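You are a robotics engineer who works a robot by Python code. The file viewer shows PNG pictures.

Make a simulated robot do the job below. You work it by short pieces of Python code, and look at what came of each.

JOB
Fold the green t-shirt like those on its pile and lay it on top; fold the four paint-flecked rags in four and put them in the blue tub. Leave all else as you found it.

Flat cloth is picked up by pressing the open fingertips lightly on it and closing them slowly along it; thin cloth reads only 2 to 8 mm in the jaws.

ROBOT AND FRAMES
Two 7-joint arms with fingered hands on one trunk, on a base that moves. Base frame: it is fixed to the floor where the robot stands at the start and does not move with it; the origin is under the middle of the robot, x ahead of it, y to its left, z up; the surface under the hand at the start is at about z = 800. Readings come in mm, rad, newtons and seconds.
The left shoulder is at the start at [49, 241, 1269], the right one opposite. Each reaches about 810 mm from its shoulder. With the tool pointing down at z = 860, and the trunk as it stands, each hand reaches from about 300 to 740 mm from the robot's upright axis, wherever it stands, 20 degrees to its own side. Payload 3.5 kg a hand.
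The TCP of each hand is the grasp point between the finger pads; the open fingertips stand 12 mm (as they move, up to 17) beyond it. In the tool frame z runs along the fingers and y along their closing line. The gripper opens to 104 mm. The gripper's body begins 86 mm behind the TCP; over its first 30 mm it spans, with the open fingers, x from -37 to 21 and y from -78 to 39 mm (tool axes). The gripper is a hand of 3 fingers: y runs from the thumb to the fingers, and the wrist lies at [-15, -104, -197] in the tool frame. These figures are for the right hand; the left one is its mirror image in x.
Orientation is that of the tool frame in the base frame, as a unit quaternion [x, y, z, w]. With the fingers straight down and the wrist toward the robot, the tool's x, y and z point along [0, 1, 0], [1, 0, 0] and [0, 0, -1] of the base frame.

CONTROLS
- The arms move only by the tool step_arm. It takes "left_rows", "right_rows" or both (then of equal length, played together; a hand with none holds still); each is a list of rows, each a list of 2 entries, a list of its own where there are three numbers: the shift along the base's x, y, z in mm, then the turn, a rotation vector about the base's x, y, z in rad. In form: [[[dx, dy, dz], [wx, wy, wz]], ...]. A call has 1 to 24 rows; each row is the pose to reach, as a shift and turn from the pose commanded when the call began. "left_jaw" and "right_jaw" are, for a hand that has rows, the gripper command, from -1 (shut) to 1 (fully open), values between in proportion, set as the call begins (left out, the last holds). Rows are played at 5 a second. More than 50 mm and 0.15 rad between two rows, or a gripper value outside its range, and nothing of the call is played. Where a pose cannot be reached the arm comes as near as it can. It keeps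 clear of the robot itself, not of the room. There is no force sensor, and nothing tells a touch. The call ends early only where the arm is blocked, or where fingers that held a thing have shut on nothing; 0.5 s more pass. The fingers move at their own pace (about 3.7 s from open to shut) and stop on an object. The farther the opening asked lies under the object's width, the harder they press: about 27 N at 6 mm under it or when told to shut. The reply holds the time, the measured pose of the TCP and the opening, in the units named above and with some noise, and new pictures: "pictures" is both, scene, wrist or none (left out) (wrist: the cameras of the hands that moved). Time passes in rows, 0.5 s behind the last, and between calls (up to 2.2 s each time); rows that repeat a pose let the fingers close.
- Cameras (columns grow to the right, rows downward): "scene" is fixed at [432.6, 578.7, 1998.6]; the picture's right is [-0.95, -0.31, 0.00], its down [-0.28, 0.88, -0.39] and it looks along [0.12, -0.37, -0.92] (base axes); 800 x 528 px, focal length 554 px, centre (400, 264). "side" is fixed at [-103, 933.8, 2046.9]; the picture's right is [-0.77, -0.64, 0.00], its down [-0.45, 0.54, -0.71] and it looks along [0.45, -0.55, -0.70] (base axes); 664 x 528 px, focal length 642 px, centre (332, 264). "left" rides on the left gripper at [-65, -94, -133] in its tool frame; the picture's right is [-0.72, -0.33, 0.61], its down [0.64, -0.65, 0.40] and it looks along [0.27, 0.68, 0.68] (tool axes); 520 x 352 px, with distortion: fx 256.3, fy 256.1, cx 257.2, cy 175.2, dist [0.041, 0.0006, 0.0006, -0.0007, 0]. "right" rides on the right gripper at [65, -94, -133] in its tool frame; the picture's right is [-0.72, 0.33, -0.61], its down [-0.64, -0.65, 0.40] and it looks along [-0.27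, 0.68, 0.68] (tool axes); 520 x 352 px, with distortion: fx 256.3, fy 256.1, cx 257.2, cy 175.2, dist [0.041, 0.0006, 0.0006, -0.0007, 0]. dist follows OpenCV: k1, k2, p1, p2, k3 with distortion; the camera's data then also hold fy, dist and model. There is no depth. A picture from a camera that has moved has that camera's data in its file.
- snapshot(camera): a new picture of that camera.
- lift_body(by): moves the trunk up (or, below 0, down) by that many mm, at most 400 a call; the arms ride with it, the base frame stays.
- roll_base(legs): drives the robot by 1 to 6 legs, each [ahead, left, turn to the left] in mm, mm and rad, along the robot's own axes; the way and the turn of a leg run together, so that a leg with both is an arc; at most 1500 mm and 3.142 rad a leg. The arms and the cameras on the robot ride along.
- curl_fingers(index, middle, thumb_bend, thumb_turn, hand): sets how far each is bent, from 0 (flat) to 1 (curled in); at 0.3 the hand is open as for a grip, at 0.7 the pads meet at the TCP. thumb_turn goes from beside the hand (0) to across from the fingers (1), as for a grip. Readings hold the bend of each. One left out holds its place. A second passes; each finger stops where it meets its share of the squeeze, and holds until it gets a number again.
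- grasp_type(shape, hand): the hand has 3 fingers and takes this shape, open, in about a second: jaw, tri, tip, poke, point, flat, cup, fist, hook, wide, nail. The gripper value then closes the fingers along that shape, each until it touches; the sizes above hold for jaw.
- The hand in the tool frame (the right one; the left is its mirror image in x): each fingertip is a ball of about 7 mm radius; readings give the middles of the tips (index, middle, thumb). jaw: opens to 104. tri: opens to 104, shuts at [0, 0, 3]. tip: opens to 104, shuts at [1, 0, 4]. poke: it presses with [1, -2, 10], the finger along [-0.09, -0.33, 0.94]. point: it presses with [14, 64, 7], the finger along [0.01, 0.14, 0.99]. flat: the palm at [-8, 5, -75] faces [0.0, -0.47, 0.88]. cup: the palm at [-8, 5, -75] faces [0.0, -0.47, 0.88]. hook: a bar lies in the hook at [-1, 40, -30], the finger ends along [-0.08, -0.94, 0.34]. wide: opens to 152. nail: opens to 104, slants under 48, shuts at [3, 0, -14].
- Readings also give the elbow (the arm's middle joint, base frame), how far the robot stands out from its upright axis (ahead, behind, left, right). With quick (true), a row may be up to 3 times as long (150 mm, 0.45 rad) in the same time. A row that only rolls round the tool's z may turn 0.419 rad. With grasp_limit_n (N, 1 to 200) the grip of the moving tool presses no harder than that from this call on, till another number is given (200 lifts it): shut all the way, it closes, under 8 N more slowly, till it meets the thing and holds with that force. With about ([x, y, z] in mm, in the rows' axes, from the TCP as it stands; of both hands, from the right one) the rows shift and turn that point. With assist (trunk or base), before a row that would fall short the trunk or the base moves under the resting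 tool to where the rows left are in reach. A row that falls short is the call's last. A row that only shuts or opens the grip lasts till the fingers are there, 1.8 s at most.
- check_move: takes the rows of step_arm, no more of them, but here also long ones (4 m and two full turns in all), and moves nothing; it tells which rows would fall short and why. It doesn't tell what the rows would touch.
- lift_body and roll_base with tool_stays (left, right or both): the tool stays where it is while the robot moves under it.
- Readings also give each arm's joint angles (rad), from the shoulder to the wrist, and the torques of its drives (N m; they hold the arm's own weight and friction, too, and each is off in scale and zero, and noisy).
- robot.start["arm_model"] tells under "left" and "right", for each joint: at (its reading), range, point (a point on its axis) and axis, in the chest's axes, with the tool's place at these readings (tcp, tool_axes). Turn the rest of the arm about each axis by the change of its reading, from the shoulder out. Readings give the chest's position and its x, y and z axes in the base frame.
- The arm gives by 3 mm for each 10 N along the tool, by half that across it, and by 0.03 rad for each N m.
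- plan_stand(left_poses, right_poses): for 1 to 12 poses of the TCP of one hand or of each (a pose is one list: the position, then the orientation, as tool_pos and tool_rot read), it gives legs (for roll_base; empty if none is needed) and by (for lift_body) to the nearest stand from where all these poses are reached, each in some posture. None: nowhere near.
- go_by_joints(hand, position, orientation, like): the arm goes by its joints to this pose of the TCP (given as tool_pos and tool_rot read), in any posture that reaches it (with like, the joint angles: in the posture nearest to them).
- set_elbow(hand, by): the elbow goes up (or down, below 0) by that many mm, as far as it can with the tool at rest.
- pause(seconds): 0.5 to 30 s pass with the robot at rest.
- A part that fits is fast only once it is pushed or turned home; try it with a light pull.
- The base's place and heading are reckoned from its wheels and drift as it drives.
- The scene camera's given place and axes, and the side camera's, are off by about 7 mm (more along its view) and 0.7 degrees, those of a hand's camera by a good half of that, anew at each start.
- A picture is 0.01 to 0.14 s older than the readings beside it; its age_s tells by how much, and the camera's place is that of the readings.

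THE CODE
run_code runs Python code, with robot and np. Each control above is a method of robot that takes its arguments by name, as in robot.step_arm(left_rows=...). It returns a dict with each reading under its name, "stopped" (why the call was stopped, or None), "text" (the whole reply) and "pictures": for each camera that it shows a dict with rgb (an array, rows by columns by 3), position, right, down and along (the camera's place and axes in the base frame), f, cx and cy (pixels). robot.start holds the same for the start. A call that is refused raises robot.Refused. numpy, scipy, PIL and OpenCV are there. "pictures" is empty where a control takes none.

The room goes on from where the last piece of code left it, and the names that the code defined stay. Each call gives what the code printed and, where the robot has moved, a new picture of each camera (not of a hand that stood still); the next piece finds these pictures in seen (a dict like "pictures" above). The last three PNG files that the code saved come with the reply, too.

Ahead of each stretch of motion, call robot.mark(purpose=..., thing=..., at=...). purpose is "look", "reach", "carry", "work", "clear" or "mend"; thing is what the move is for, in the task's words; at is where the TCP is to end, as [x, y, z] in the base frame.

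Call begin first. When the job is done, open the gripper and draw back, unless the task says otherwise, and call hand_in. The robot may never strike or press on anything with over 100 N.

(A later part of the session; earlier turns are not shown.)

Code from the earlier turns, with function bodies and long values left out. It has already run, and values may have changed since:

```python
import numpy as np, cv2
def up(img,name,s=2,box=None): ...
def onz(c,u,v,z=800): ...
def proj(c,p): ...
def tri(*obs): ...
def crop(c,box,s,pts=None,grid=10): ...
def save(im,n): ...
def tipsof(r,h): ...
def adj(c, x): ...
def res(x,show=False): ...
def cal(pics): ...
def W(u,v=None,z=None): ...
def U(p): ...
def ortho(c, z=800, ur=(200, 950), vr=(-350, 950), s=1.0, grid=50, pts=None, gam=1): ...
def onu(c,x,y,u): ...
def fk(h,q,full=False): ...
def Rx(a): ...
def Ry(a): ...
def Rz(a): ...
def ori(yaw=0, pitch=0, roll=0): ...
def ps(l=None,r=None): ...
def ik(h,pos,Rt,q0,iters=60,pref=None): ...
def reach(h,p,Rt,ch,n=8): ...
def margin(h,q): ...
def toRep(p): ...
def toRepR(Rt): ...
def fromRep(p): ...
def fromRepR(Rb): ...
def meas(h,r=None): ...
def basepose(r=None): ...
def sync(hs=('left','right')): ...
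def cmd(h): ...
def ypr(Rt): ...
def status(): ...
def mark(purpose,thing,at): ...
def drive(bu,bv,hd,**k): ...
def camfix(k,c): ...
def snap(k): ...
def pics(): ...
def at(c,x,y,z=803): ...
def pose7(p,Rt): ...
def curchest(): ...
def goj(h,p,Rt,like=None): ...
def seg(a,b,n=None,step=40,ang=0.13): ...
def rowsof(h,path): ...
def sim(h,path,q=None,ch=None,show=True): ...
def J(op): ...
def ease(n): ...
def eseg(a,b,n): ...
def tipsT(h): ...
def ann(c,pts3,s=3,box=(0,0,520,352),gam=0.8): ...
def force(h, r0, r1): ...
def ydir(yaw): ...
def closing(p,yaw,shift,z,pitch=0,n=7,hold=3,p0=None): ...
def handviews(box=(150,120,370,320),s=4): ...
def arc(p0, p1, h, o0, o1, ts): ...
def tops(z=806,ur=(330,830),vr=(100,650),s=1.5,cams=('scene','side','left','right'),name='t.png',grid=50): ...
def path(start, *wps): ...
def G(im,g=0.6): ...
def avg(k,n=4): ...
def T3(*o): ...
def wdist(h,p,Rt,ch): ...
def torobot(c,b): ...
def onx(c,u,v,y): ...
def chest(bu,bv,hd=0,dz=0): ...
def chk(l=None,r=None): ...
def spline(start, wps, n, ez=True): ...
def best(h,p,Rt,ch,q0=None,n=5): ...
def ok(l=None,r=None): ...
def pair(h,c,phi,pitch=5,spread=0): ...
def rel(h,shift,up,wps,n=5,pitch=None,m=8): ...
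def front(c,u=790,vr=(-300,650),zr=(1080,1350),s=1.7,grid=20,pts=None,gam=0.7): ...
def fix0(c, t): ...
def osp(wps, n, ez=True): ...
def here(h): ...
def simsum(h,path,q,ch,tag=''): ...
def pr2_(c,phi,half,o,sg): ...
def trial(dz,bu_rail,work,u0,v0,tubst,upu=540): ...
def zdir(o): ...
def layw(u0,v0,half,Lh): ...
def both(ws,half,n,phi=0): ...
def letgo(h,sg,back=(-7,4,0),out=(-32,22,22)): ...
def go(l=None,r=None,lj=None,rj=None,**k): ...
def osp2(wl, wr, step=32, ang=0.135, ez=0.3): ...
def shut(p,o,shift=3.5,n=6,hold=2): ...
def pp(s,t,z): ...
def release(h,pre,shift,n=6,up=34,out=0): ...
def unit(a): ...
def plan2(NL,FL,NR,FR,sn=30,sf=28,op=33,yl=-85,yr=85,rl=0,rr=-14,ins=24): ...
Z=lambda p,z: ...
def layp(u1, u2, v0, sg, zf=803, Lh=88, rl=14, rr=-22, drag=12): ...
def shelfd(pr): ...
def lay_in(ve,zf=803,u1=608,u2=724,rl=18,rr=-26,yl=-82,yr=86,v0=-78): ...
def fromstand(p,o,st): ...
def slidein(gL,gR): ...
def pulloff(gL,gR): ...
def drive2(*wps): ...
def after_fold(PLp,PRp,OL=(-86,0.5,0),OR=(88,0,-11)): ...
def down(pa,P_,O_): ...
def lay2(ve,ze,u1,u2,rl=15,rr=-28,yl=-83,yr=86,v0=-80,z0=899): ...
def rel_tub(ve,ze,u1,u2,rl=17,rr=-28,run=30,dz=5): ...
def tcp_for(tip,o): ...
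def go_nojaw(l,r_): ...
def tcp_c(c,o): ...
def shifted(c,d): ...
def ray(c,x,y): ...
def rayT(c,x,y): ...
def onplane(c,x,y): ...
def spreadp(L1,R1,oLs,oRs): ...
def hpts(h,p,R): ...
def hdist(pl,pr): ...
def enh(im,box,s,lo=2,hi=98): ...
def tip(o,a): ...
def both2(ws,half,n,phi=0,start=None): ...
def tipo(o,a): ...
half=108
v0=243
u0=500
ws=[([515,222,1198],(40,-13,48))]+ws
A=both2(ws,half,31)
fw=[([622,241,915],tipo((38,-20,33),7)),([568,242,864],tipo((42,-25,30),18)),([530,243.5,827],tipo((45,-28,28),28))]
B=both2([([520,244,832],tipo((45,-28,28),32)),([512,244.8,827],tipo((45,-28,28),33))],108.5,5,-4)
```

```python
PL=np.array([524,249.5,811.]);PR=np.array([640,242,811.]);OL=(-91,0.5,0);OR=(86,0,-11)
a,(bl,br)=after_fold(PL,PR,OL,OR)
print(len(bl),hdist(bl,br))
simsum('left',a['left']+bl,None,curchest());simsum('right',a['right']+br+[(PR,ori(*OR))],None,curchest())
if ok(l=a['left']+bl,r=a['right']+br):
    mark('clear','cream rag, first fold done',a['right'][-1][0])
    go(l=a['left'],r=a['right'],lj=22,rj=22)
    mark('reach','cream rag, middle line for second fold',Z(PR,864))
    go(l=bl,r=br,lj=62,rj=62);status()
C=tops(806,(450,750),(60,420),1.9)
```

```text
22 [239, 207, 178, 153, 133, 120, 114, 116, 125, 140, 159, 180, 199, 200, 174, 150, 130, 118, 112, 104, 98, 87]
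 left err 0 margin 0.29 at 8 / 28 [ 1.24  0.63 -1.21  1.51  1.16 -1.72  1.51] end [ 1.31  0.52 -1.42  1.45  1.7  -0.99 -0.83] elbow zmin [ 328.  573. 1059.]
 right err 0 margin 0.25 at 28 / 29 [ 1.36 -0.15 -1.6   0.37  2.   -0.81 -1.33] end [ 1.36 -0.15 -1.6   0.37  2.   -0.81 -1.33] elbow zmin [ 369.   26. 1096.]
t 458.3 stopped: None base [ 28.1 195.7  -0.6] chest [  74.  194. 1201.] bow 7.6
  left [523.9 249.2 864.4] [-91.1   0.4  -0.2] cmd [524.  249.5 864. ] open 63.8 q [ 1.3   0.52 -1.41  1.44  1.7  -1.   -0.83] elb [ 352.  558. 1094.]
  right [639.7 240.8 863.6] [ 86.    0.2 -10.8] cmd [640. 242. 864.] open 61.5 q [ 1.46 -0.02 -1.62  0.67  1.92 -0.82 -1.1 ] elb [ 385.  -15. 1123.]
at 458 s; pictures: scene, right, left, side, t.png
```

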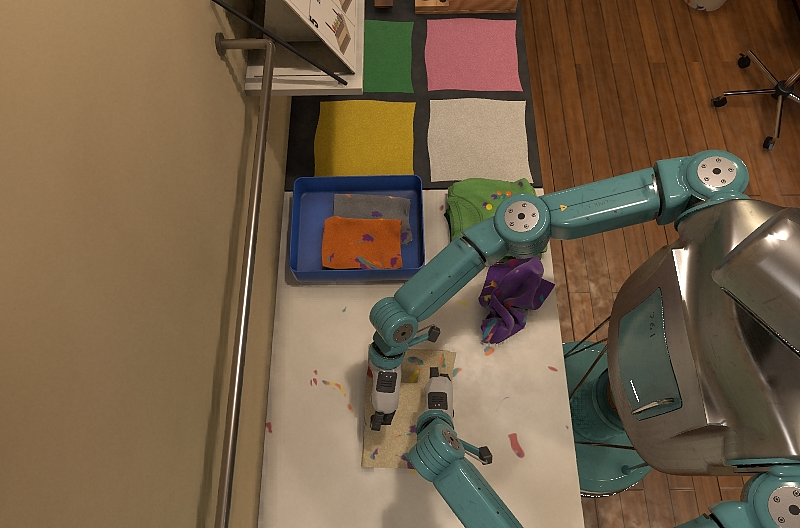

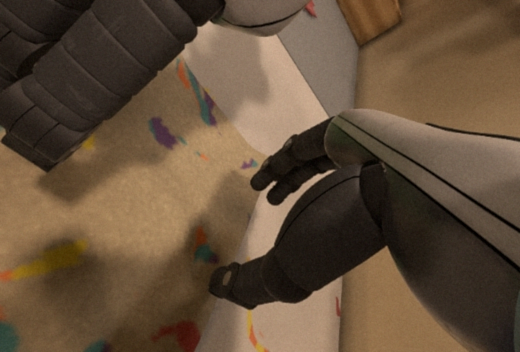

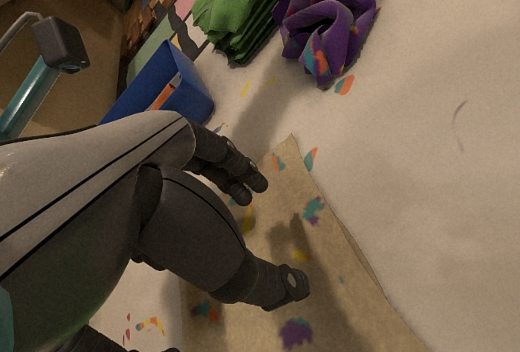

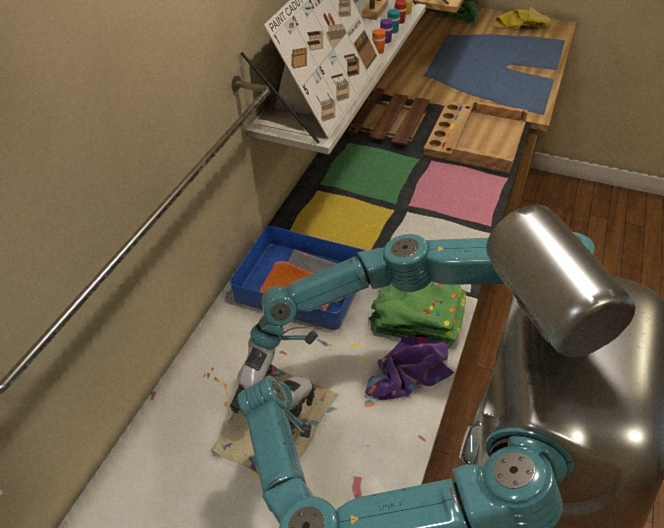

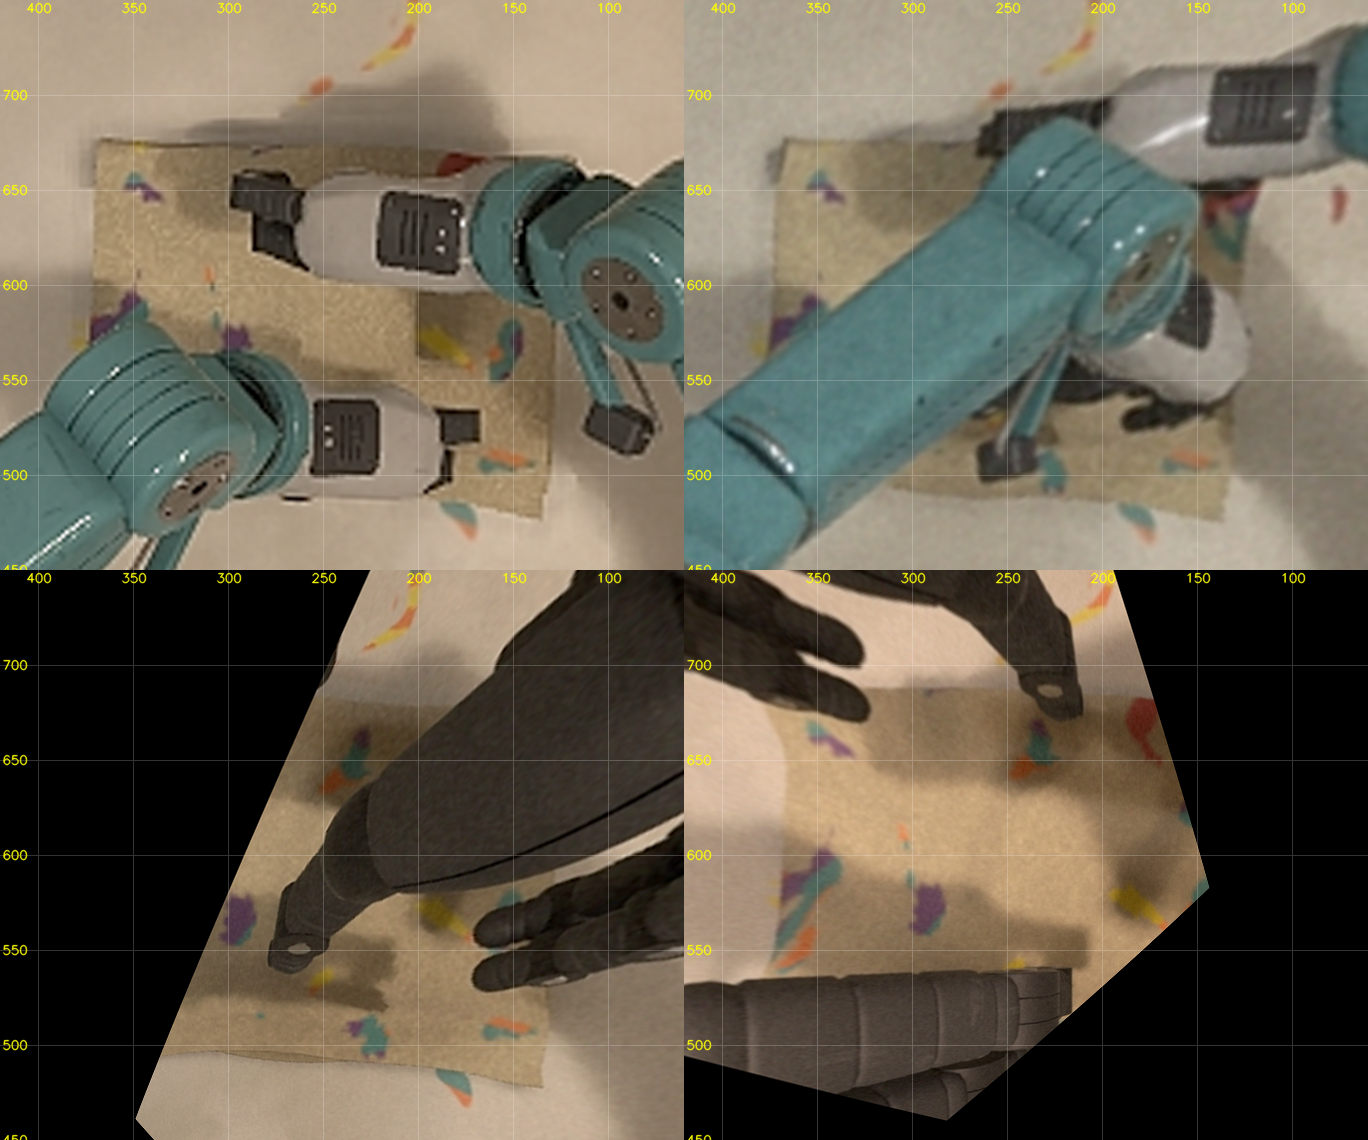

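```python
PL=np.array([523,252,811.]);PR=np.array([638,244,811.]);OL=(-92,0.5,0);OR=(86,0,-11)
dl=down([cmd('left')],PL,OL)[1:];dr=down([cmd('right')],PR,OR)[1:]
if ok(l=dl,r=dr):
    mark('reach','cream rag, middle line for second fold',PR)
    go(l=dl,r=dr)
    print(tipsT('left').round(1),tipsT('right').round(1))
    go(l=[dl[-1]]*13,r=[dr[-1]]*13,lj=0,rj=0);status()
C=tops(806,(450,750),(60,420),1.9)
```

```text
[[515.8 214.2 809. ]
 [533.1 212.7 809.4]
 [523.8 292.3 809.2]] [[635.3 281.1 808. ]
 [652.1 281.1 811.4]
 [635.5 204.  809.9]]
t 465.8 stopped: None base [ 28.1 195.8  -0.6] chest [  73.  195. 1201.] bow 7.5
  left [523.7 252.3 813.5] [-92.    0.6   0.1] cmd [523. 252. 811.] open 0.0 q [ 1.21  0.48 -1.41  1.33  1.69 -0.95 -0.96] elb [ 345.  547. 1068.]
  right [637.3 246.  814.7] [ 85.9   0.4 -11. ] cmd [638. 244. 811.] open 0.0 q [ 1.35 -0.15 -1.54  0.38  1.94 -0.82 -1.32] elb [ 368.   26. 1096.]
at 466 s; pictures: scene, right, left, side, t.png
```

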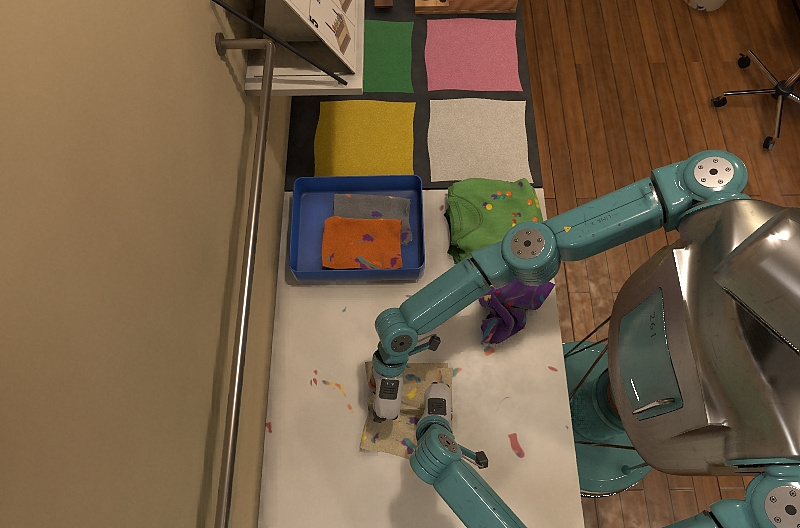

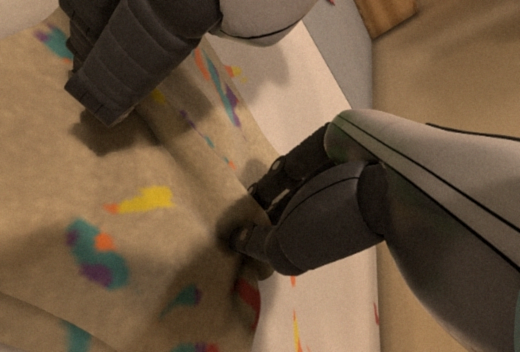

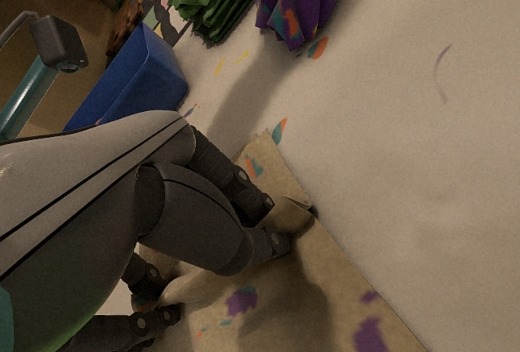

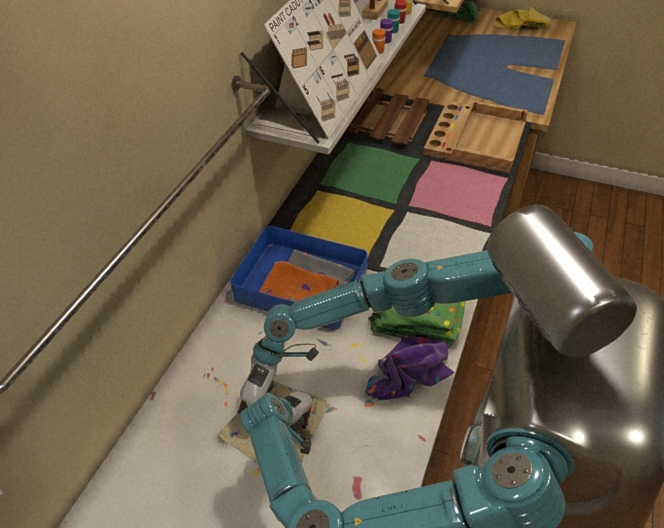

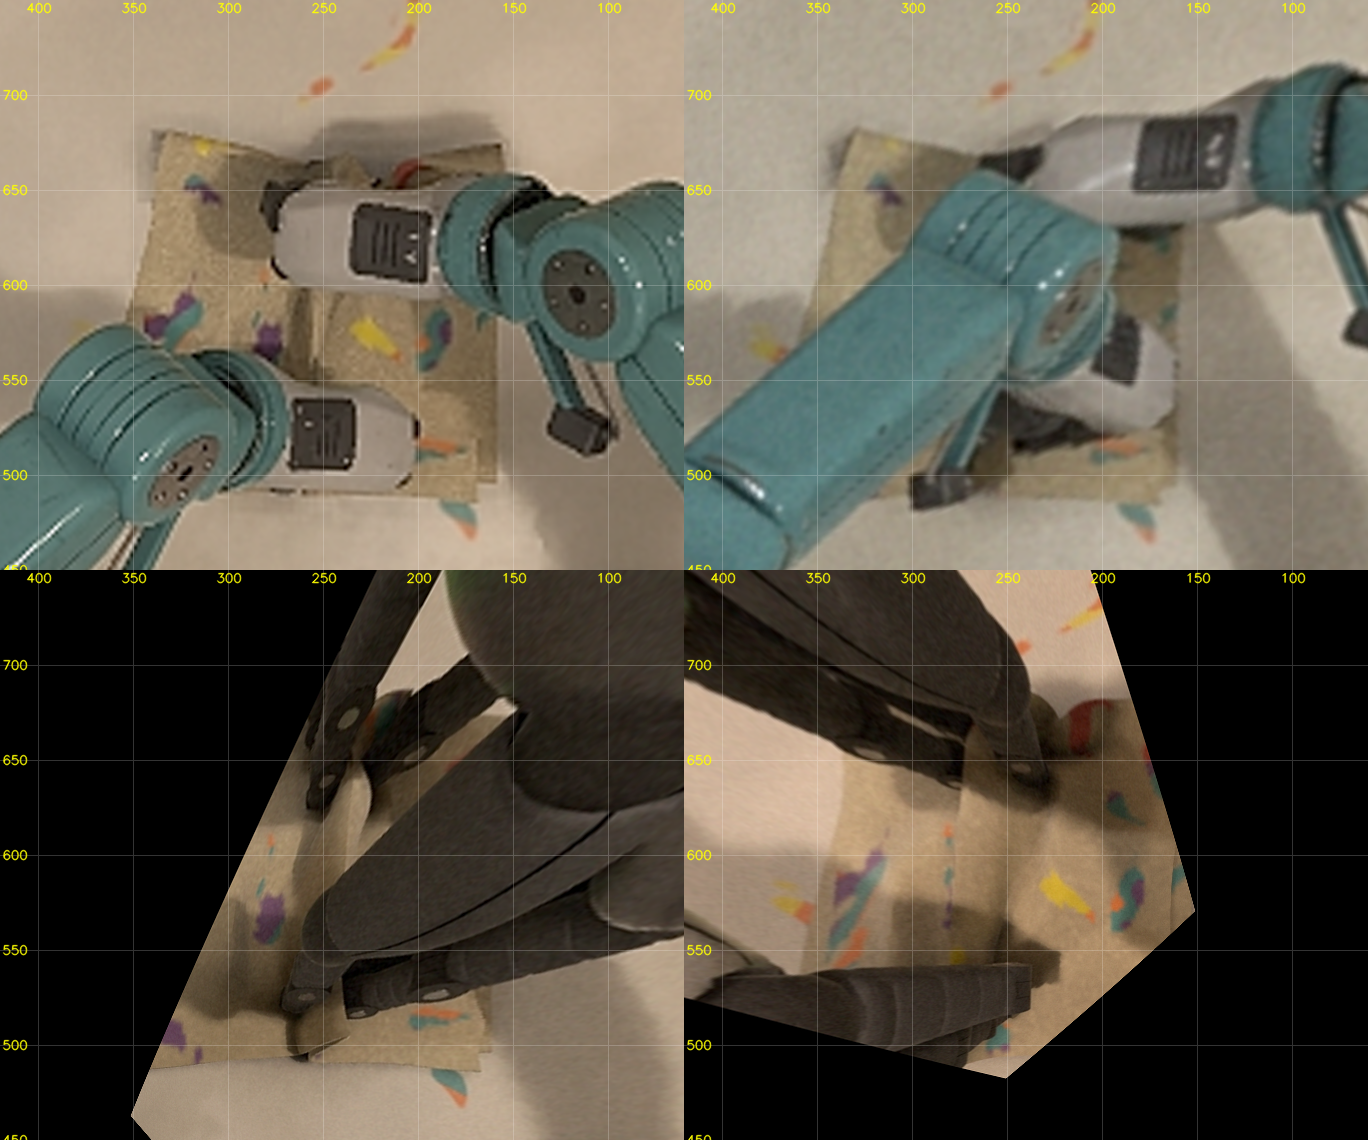

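```python
ul=eseg(cmd('left'),(Z(PL,922),ori(*OL)),8);ur=eseg(cmd('right'),(Z(PR,922),ori(*OR)),8)
if ok(l=ul,r=ur):
    mark('work','cream rag, second fold',Z(PR,922))
    go(l=ul,r=ur);status()
C={k:avg(k,2) for k in ('scene','side','left','right')}
save(np.hstack([cv2.resize(G(C[k]['rgb'],0.7),None,fx=1.6,fy=1.6,interpolation=cv2.INTER_CUBIC) for k in ('left','right')]),'a.png')
save(np.hstack([crop(G(C['scene']['rgb'],0.8),(340,330,500,470),4),crop(G(C['side']['rgb'],0.8),(190,340,350,480),4)]),'b.png')
```

```text
t 467.9 stopped: None base [ 28.1 195.8  -0.6] chest [  74.  194. 1200.] bow 7.6
  left [523.3 252.  922.7] [-92.1   0.5   0.2] cmd [523. 252. 922.] open 0.0 q [ 1.39  0.55 -1.36  1.52  1.74 -1.09 -0.76] elb [ 357.  567. 1119.]
  right [637.5 244.  921.4] [ 86.    0.2 -10.9] cmd [638. 244. 922.] open 0.0 q [ 1.57  0.05 -1.63  0.83  1.9  -0.86 -0.95] elb [ 392.  -33. 1157.]
at 469 s; pictures: scene, right, left, side, a.png, b.png
```

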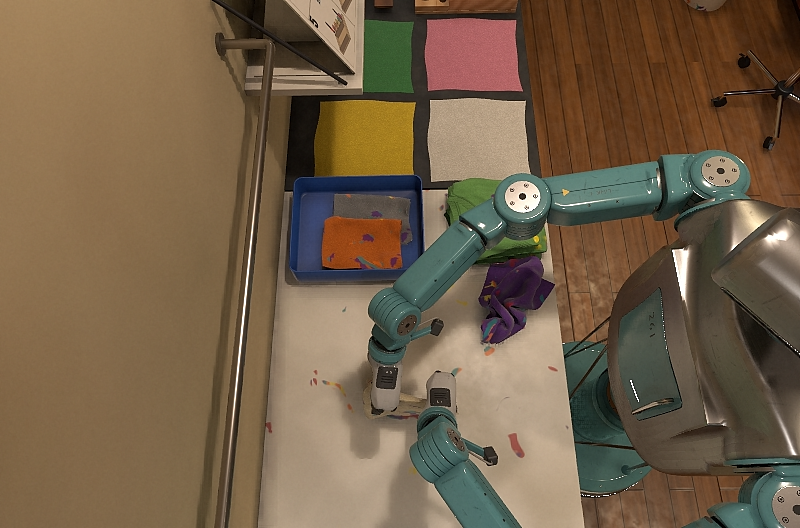

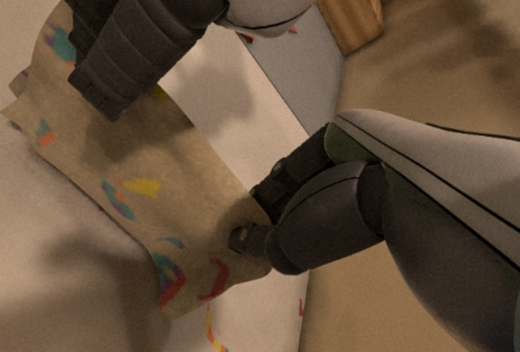

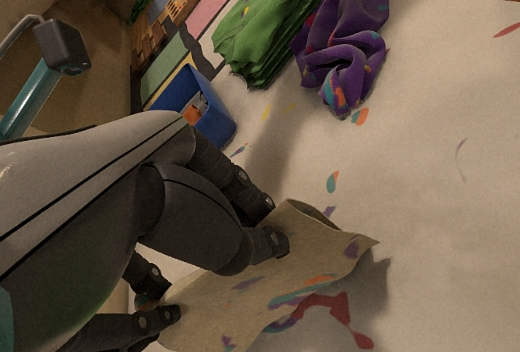

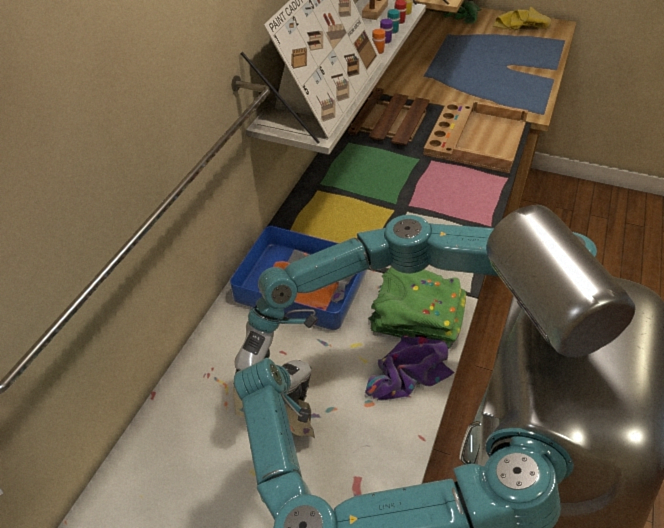

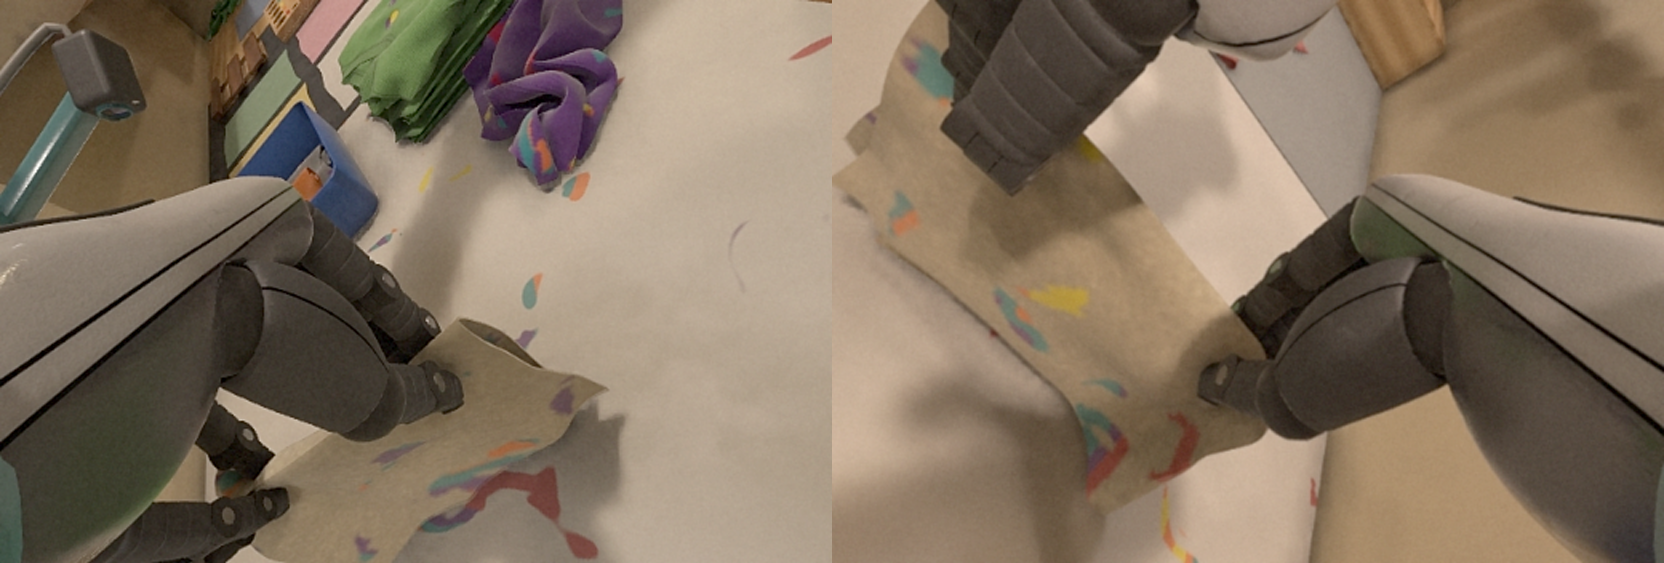

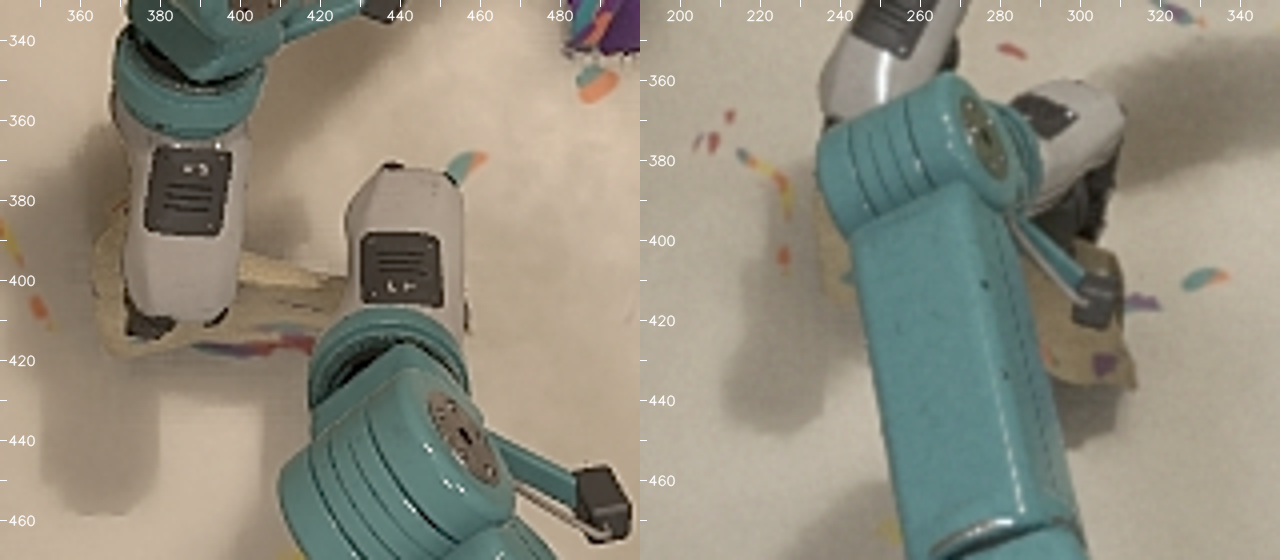

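```python
STAND=(50,-88,0);ve,ze,u1=-176,851,630;u2=u1+115
wl,wr=lay2(ve,ze,u1,u2,rl=17,rr=-29,v0=-76,z0=900)
a=fromstand(*wl[0],STAND);b=fromstand(*wr[0],STAND);print(a,b)
pl,pr=osp2([here('left'),a],[here('right'),b],step=22)
print(len(pl),[round(np.linalg.norm(x[0]-y[0])) for x,y in zip(pl,pr)])
ll,lr=osp(wl,9),osp(wr,9)
ql=simsum('left',pl,None,curchest());qr=simsum('right',pr,None,curchest())
simsum('left',ll,ql,chest(50,-88,0,-70));simsum('right',lr,qr,chest(50,-88,0,-70));print(shelfd(lr),shelfd([(p+[-8,-35,48],R) for p,R in lr]))
print(ok(l=pl,r=pr))
```

```text
(array([608.22, 202.25, 900.  ]), (np.float64(-83.55179976828764), -3, 17)) (array([723.21, 201.14, 903.  ]), (np.float64(85.44820023171236), 3, -29))
5 [115, 115, 115, 115, 115]
 left err 0 margin 0.74 at 4 / 5 [ 1.42  0.34 -1.46  1.33  1.37 -0.87 -0.6 ] end [ 1.42  0.34 -1.46  1.33  1.37 -0.87 -0.6 ] elbow zmin [ 360.  559. 1119.]
 right err 0 margin 0.44 at 4 / 5 [ 1.47  0.04 -1.54  0.61  1.88 -0.64 -1.34] end [ 1.47  0.04 -1.54  0.61  1.88 -0.64 -1.34] elbow zmin [ 387.  -31. 1129.]
 left err 0 margin 0.33 at 8 / 9 [ 1.39 -0.07 -1.54  0.89  1.3  -0.86 -0.59] end [ 1.39 -0.07 -1.54  0.89  1.3  -0.86 -0.59] elbow zmin [ 402.  103. 1108.]
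 right err 0 margin 0.47 at 0 / 9 [ 1.46  0.07 -1.53  0.64  1.89 -0.63 -1.35] end [ 1.3   0.26 -1.33  0.66  2.05 -0.68 -1.72] elbow zmin [ 395. -379. 1088.]
110 54
True
at 470 s; pictures: scene, side
```

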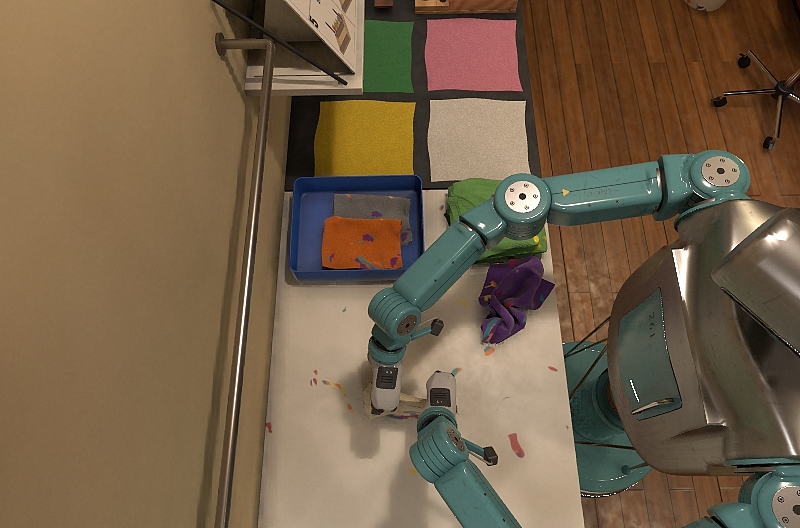

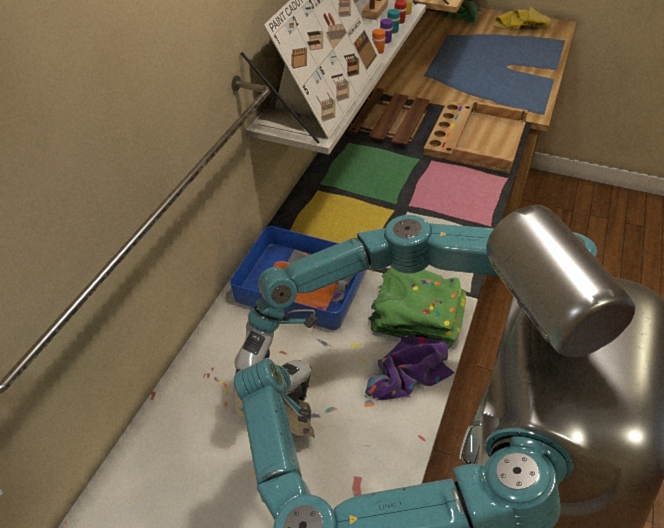

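```python
mark('carry','cream rag to the blue tub',wr[-1][0])
go(l=pl,r=pr)
r=drive(*STAND);status()
C=tops(830,(500,880),(-300,80),1.6)
```

```text
t 480.3 stopped: None base [ 51.  -91.4   0.3] chest [  99.  -92. 1199.] bow 7.6
  left [633.1 -77.4 900. ] [-83.  -3.  17.] cmd [633.1 -77.4 900. ] open 0.0 q [ 1.43  0.34 -1.47  1.33  1.38 -0.87 -0.6 ] elb [ 400.  225. 1120.]
  right [747.  -78.8 902.2] [ 86.2   3.  -29. ] cmd [747.  -78.8 902.2] open 0.0 q [ 1.48  0.05 -1.56  0.63  1.9  -0.63 -1.33] elb [ 415. -317. 1130.]
at 481 s; pictures: scene, right, left, side, t.png
```

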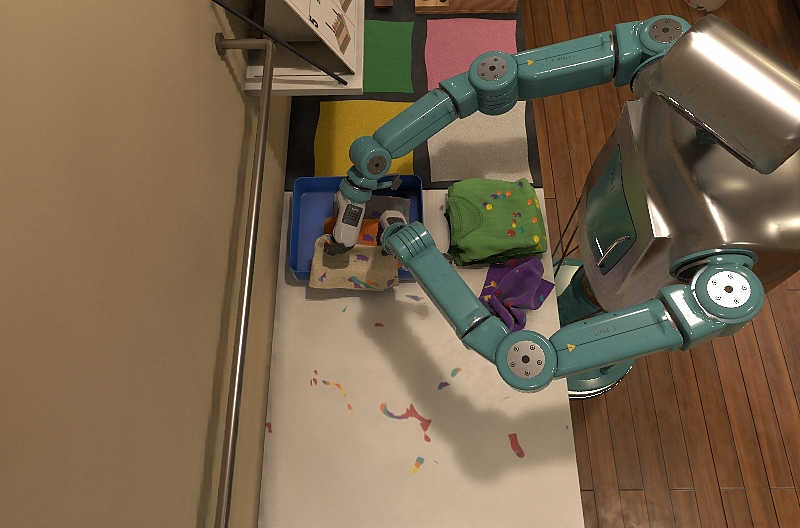

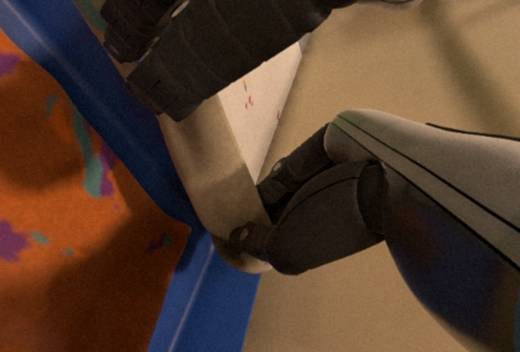

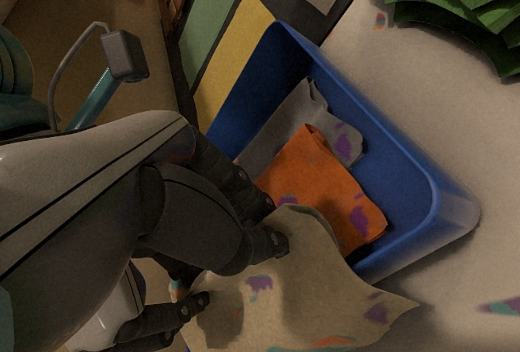

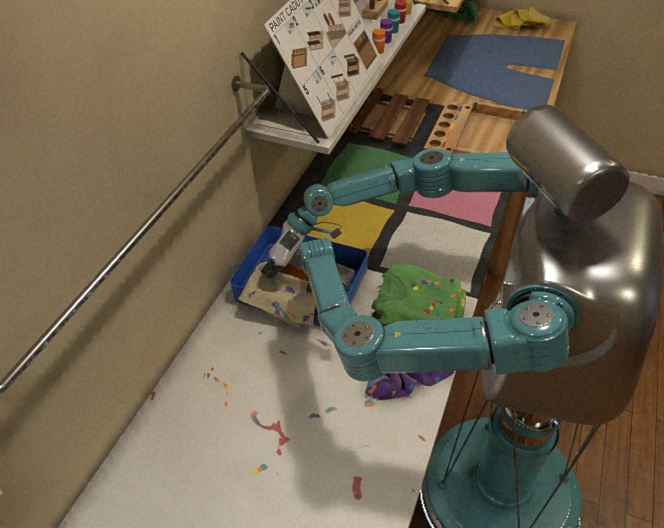

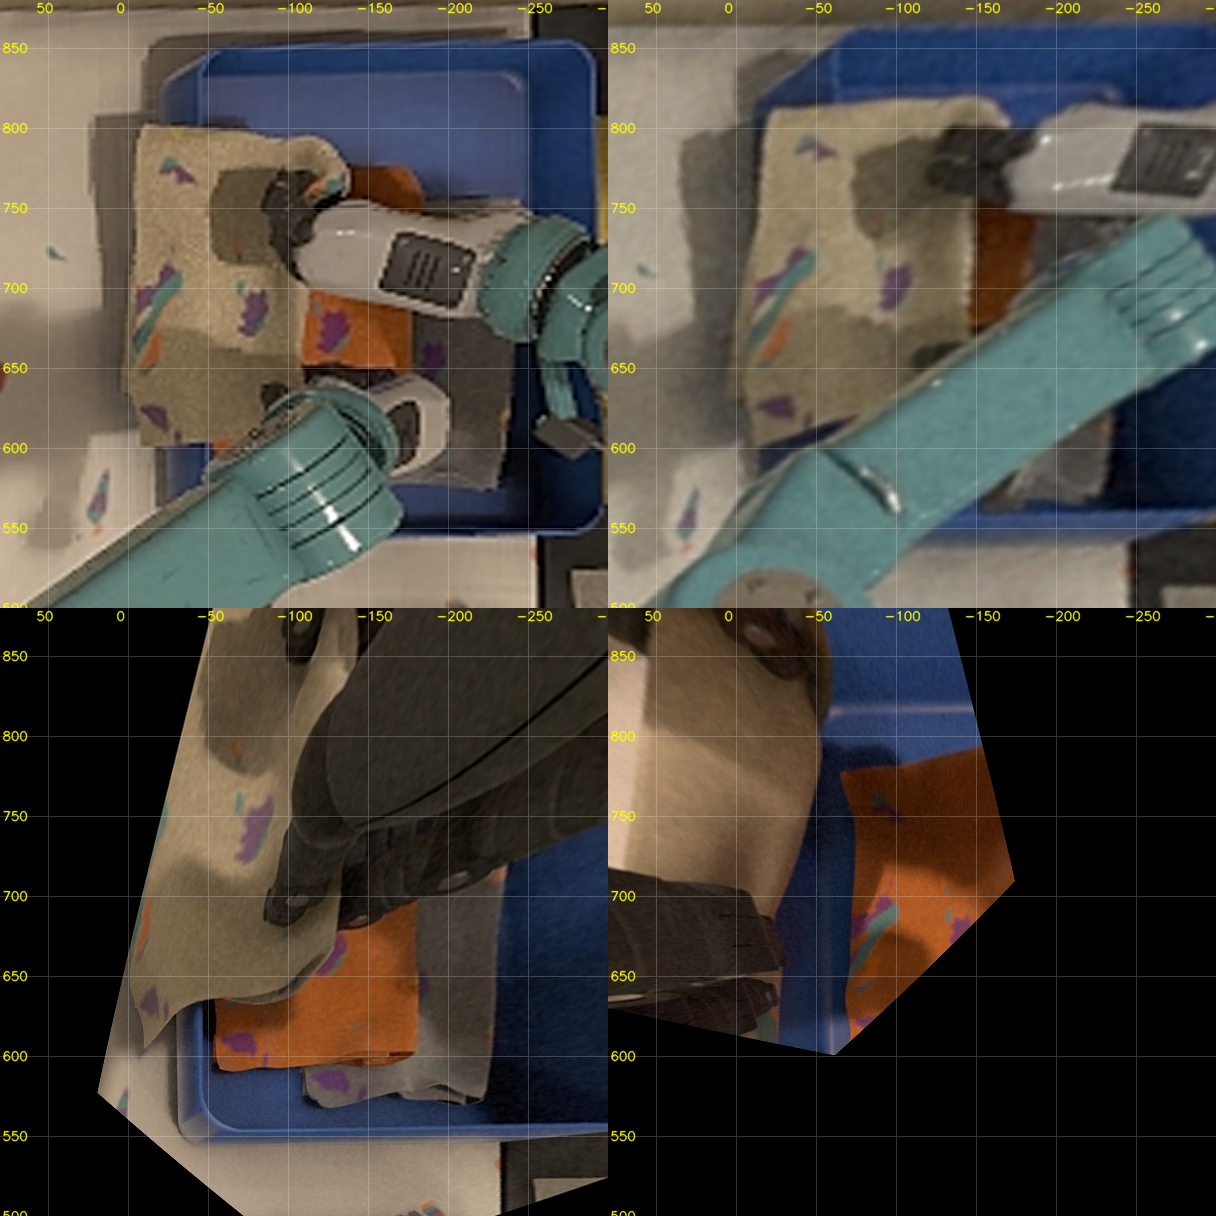

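```python
ve,ze=-178,851;u1=632;u2=747
W_=[(-113,888,6),(-148,869,8),(ve,ze,9)]
wl=[([u1,v,z],(-83,-p,17)) for v,z,p in W_];wr=[([u2,v,z+5],(86,p,-29)) for v,z,p in W_]
ll=osp([here('left')]+wl,10);lr=osp([here('right')]+wr,10)
print(shelfd(lr))
if ok(l=ll,r=lr):
    mark('carry','cream rag into the blue tub',wr[-1][0])
    go(l=ll,r=lr);status()
C=tops(835,(500,880),(-300,80),1.6)
```

```text
100
t 483.2 stopped: None base [ 51.  -91.4   0.3] chest [  99.  -93. 1199.] bow 7.6
  left [ 632.3 -177.9  851.3] [-83.1  -8.8  17. ] cmd [ 632. -178.  851.] open 0.0 q [ 1.39 -0.07 -1.52  0.89  1.3  -0.87 -0.62] elb [ 401.   99. 1105.]
  right [ 746.7 -178.7  856. ] [ 86.1   8.8 -29.1] cmd [ 747. -178.  856.] open 0.0 q [ 1.3   0.28 -1.32  0.69  2.01 -0.67 -1.69] elb [ 397. -388. 1086.]
at 483 s; pictures: scene, right, left, side, t.png
```

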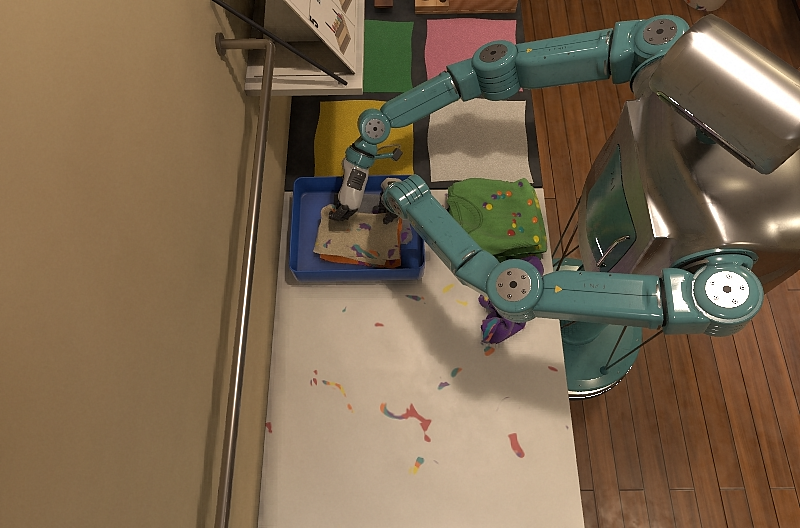

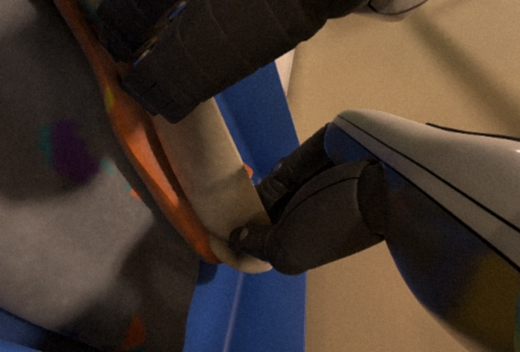

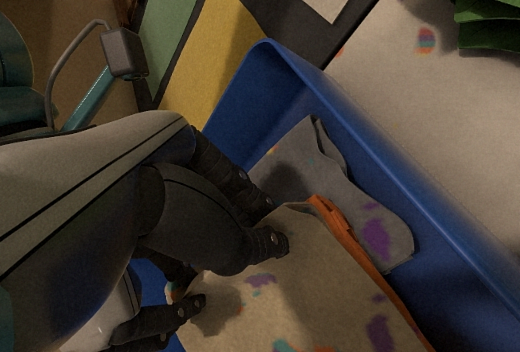

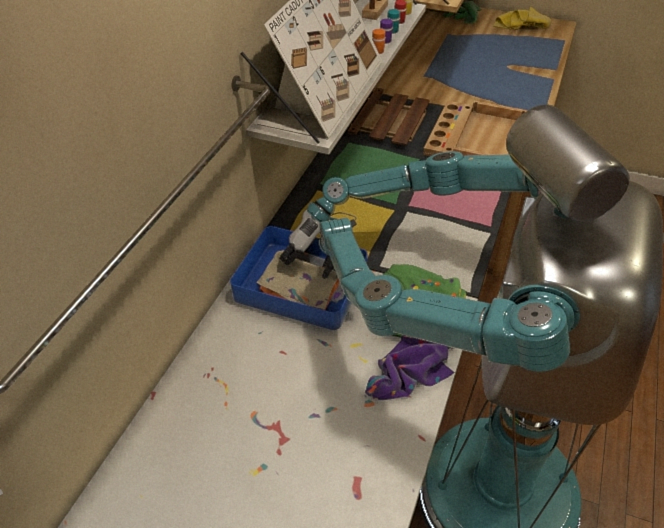

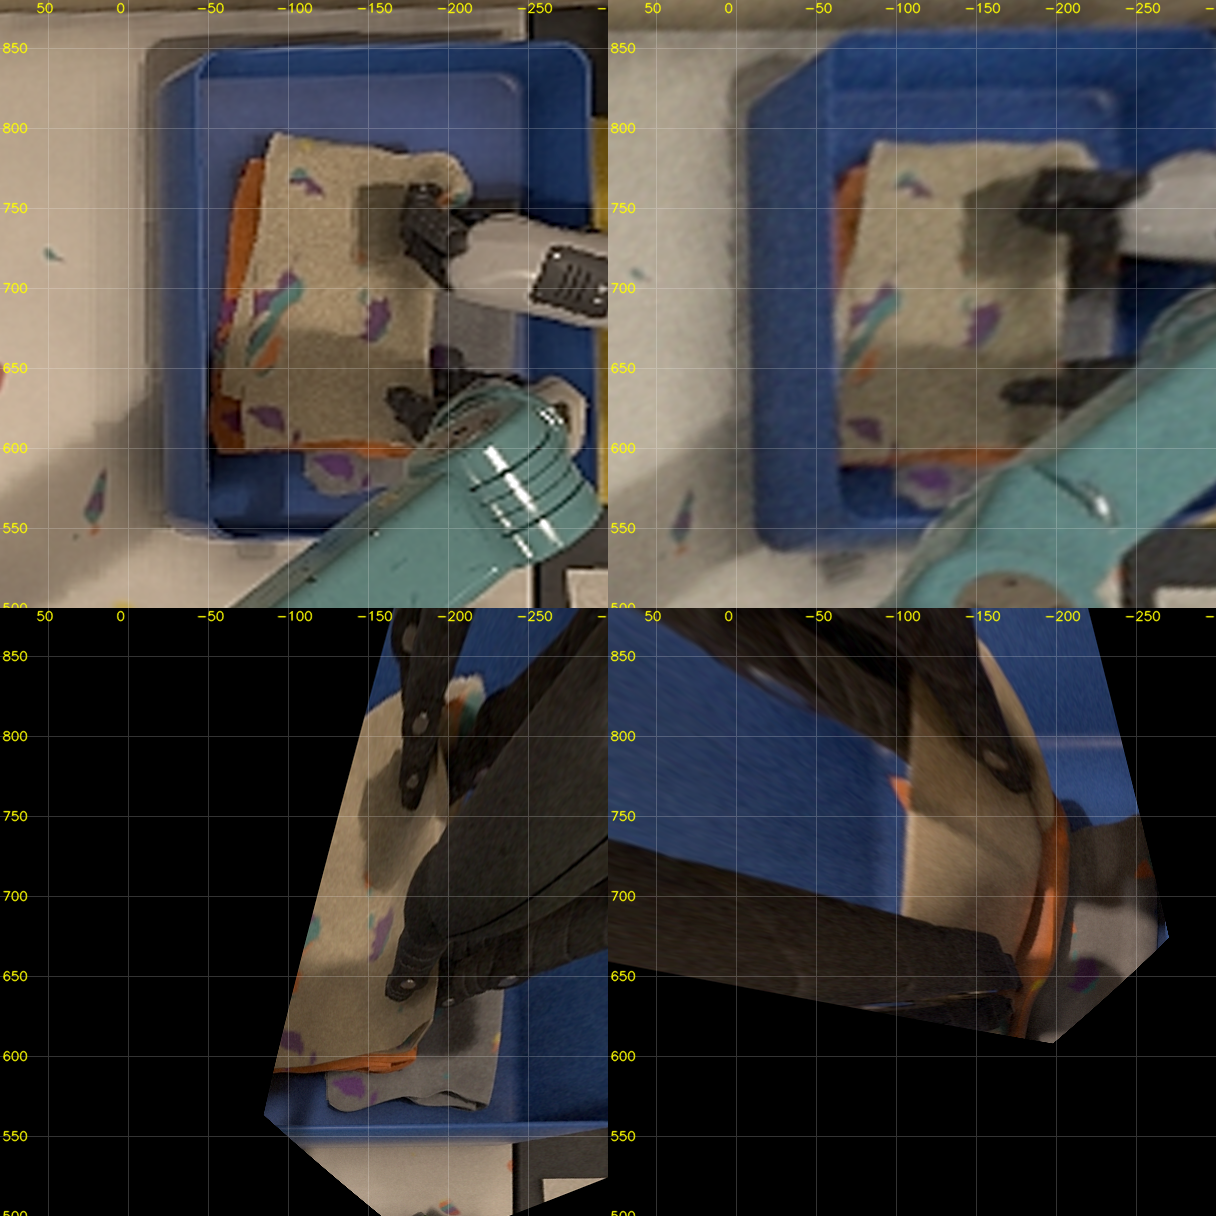

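```python
def rel_tub2(ve,ze,u1,u2,run=27,dz=5,rr=-29,rl=17):
    W1=[(0,ve-run*0.45,ze-3,8),(0,ve-run,ze-2,6)]
    wl=[here('left')]+[([u1+d,v,z],(-83,-p,rl)) for d,v,z,p in W1];wr=[here('right')]+[([u2+d,v,z+dz],(87,p,rr)) for d,v,z,p in W1]
    pl=osp(wl,6);pr=osp(wr,6)
    W2=[(-3,ve-run-5,ze+18,5),(-18,ve-run,ze+42,5),(-50,ve-run+28,925,5)]
    pl2,pr2=osp2([wl[-1]]+[([u1+d,v,z],(-82,-p,rl)) for d,v,z,p in W2],[wr[-1]]+[([u2+d,v,z+dz*0.5],(86,p,rr)) for d,v,z,p in W2],step=18)
    return pl+pl2,pr+pr2
pl,pr=rel_tub2(ve,ze,u1,u2)
print(len(pl),shelfd(pr))
if shelfd(pr)>=59 and ok(l=pl,r=pr):
    mark('clear','cream rag in the blue tub',pr[-1][0])
    go(l=pl,r=pr,lj=28,rj=28);status()
C={k:avg(k,4) for k in ('scene','side','left','right')}
ims=[ortho(C[k],832,(540,860),(-280,-20),2.4,50,gam=0.8) for k in ('scene','side','left','right')]
save(np.vstack([np.hstack(ims[:2]),np.hstack(ims[2:])]),'t.png')
```

```text
12 74
t 486.8 stopped: None base [ 50.9 -91.5   0.3] chest [  98.  -93. 1199.] bow 7.6
  left [ 582.2 -177.3  925.1] [-82.   -5.3  17.2] cmd [ 582. -177.  925.] open 30.0 q [ 1.5   0.12 -1.53  1.38  1.2  -0.96 -0.24] elb [ 414.  157. 1138.]
  right [ 696.6 -176.1  927.5] [ 86.    5.  -28.8] cmd [ 697.  -177.   927.5] open 29.3 q [ 1.54  0.54 -1.63  1.29  1.77 -0.55 -1.06] elb [ 391. -460. 1150.]
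at 487 s; pictures: scene, right, left, side, t.png
```

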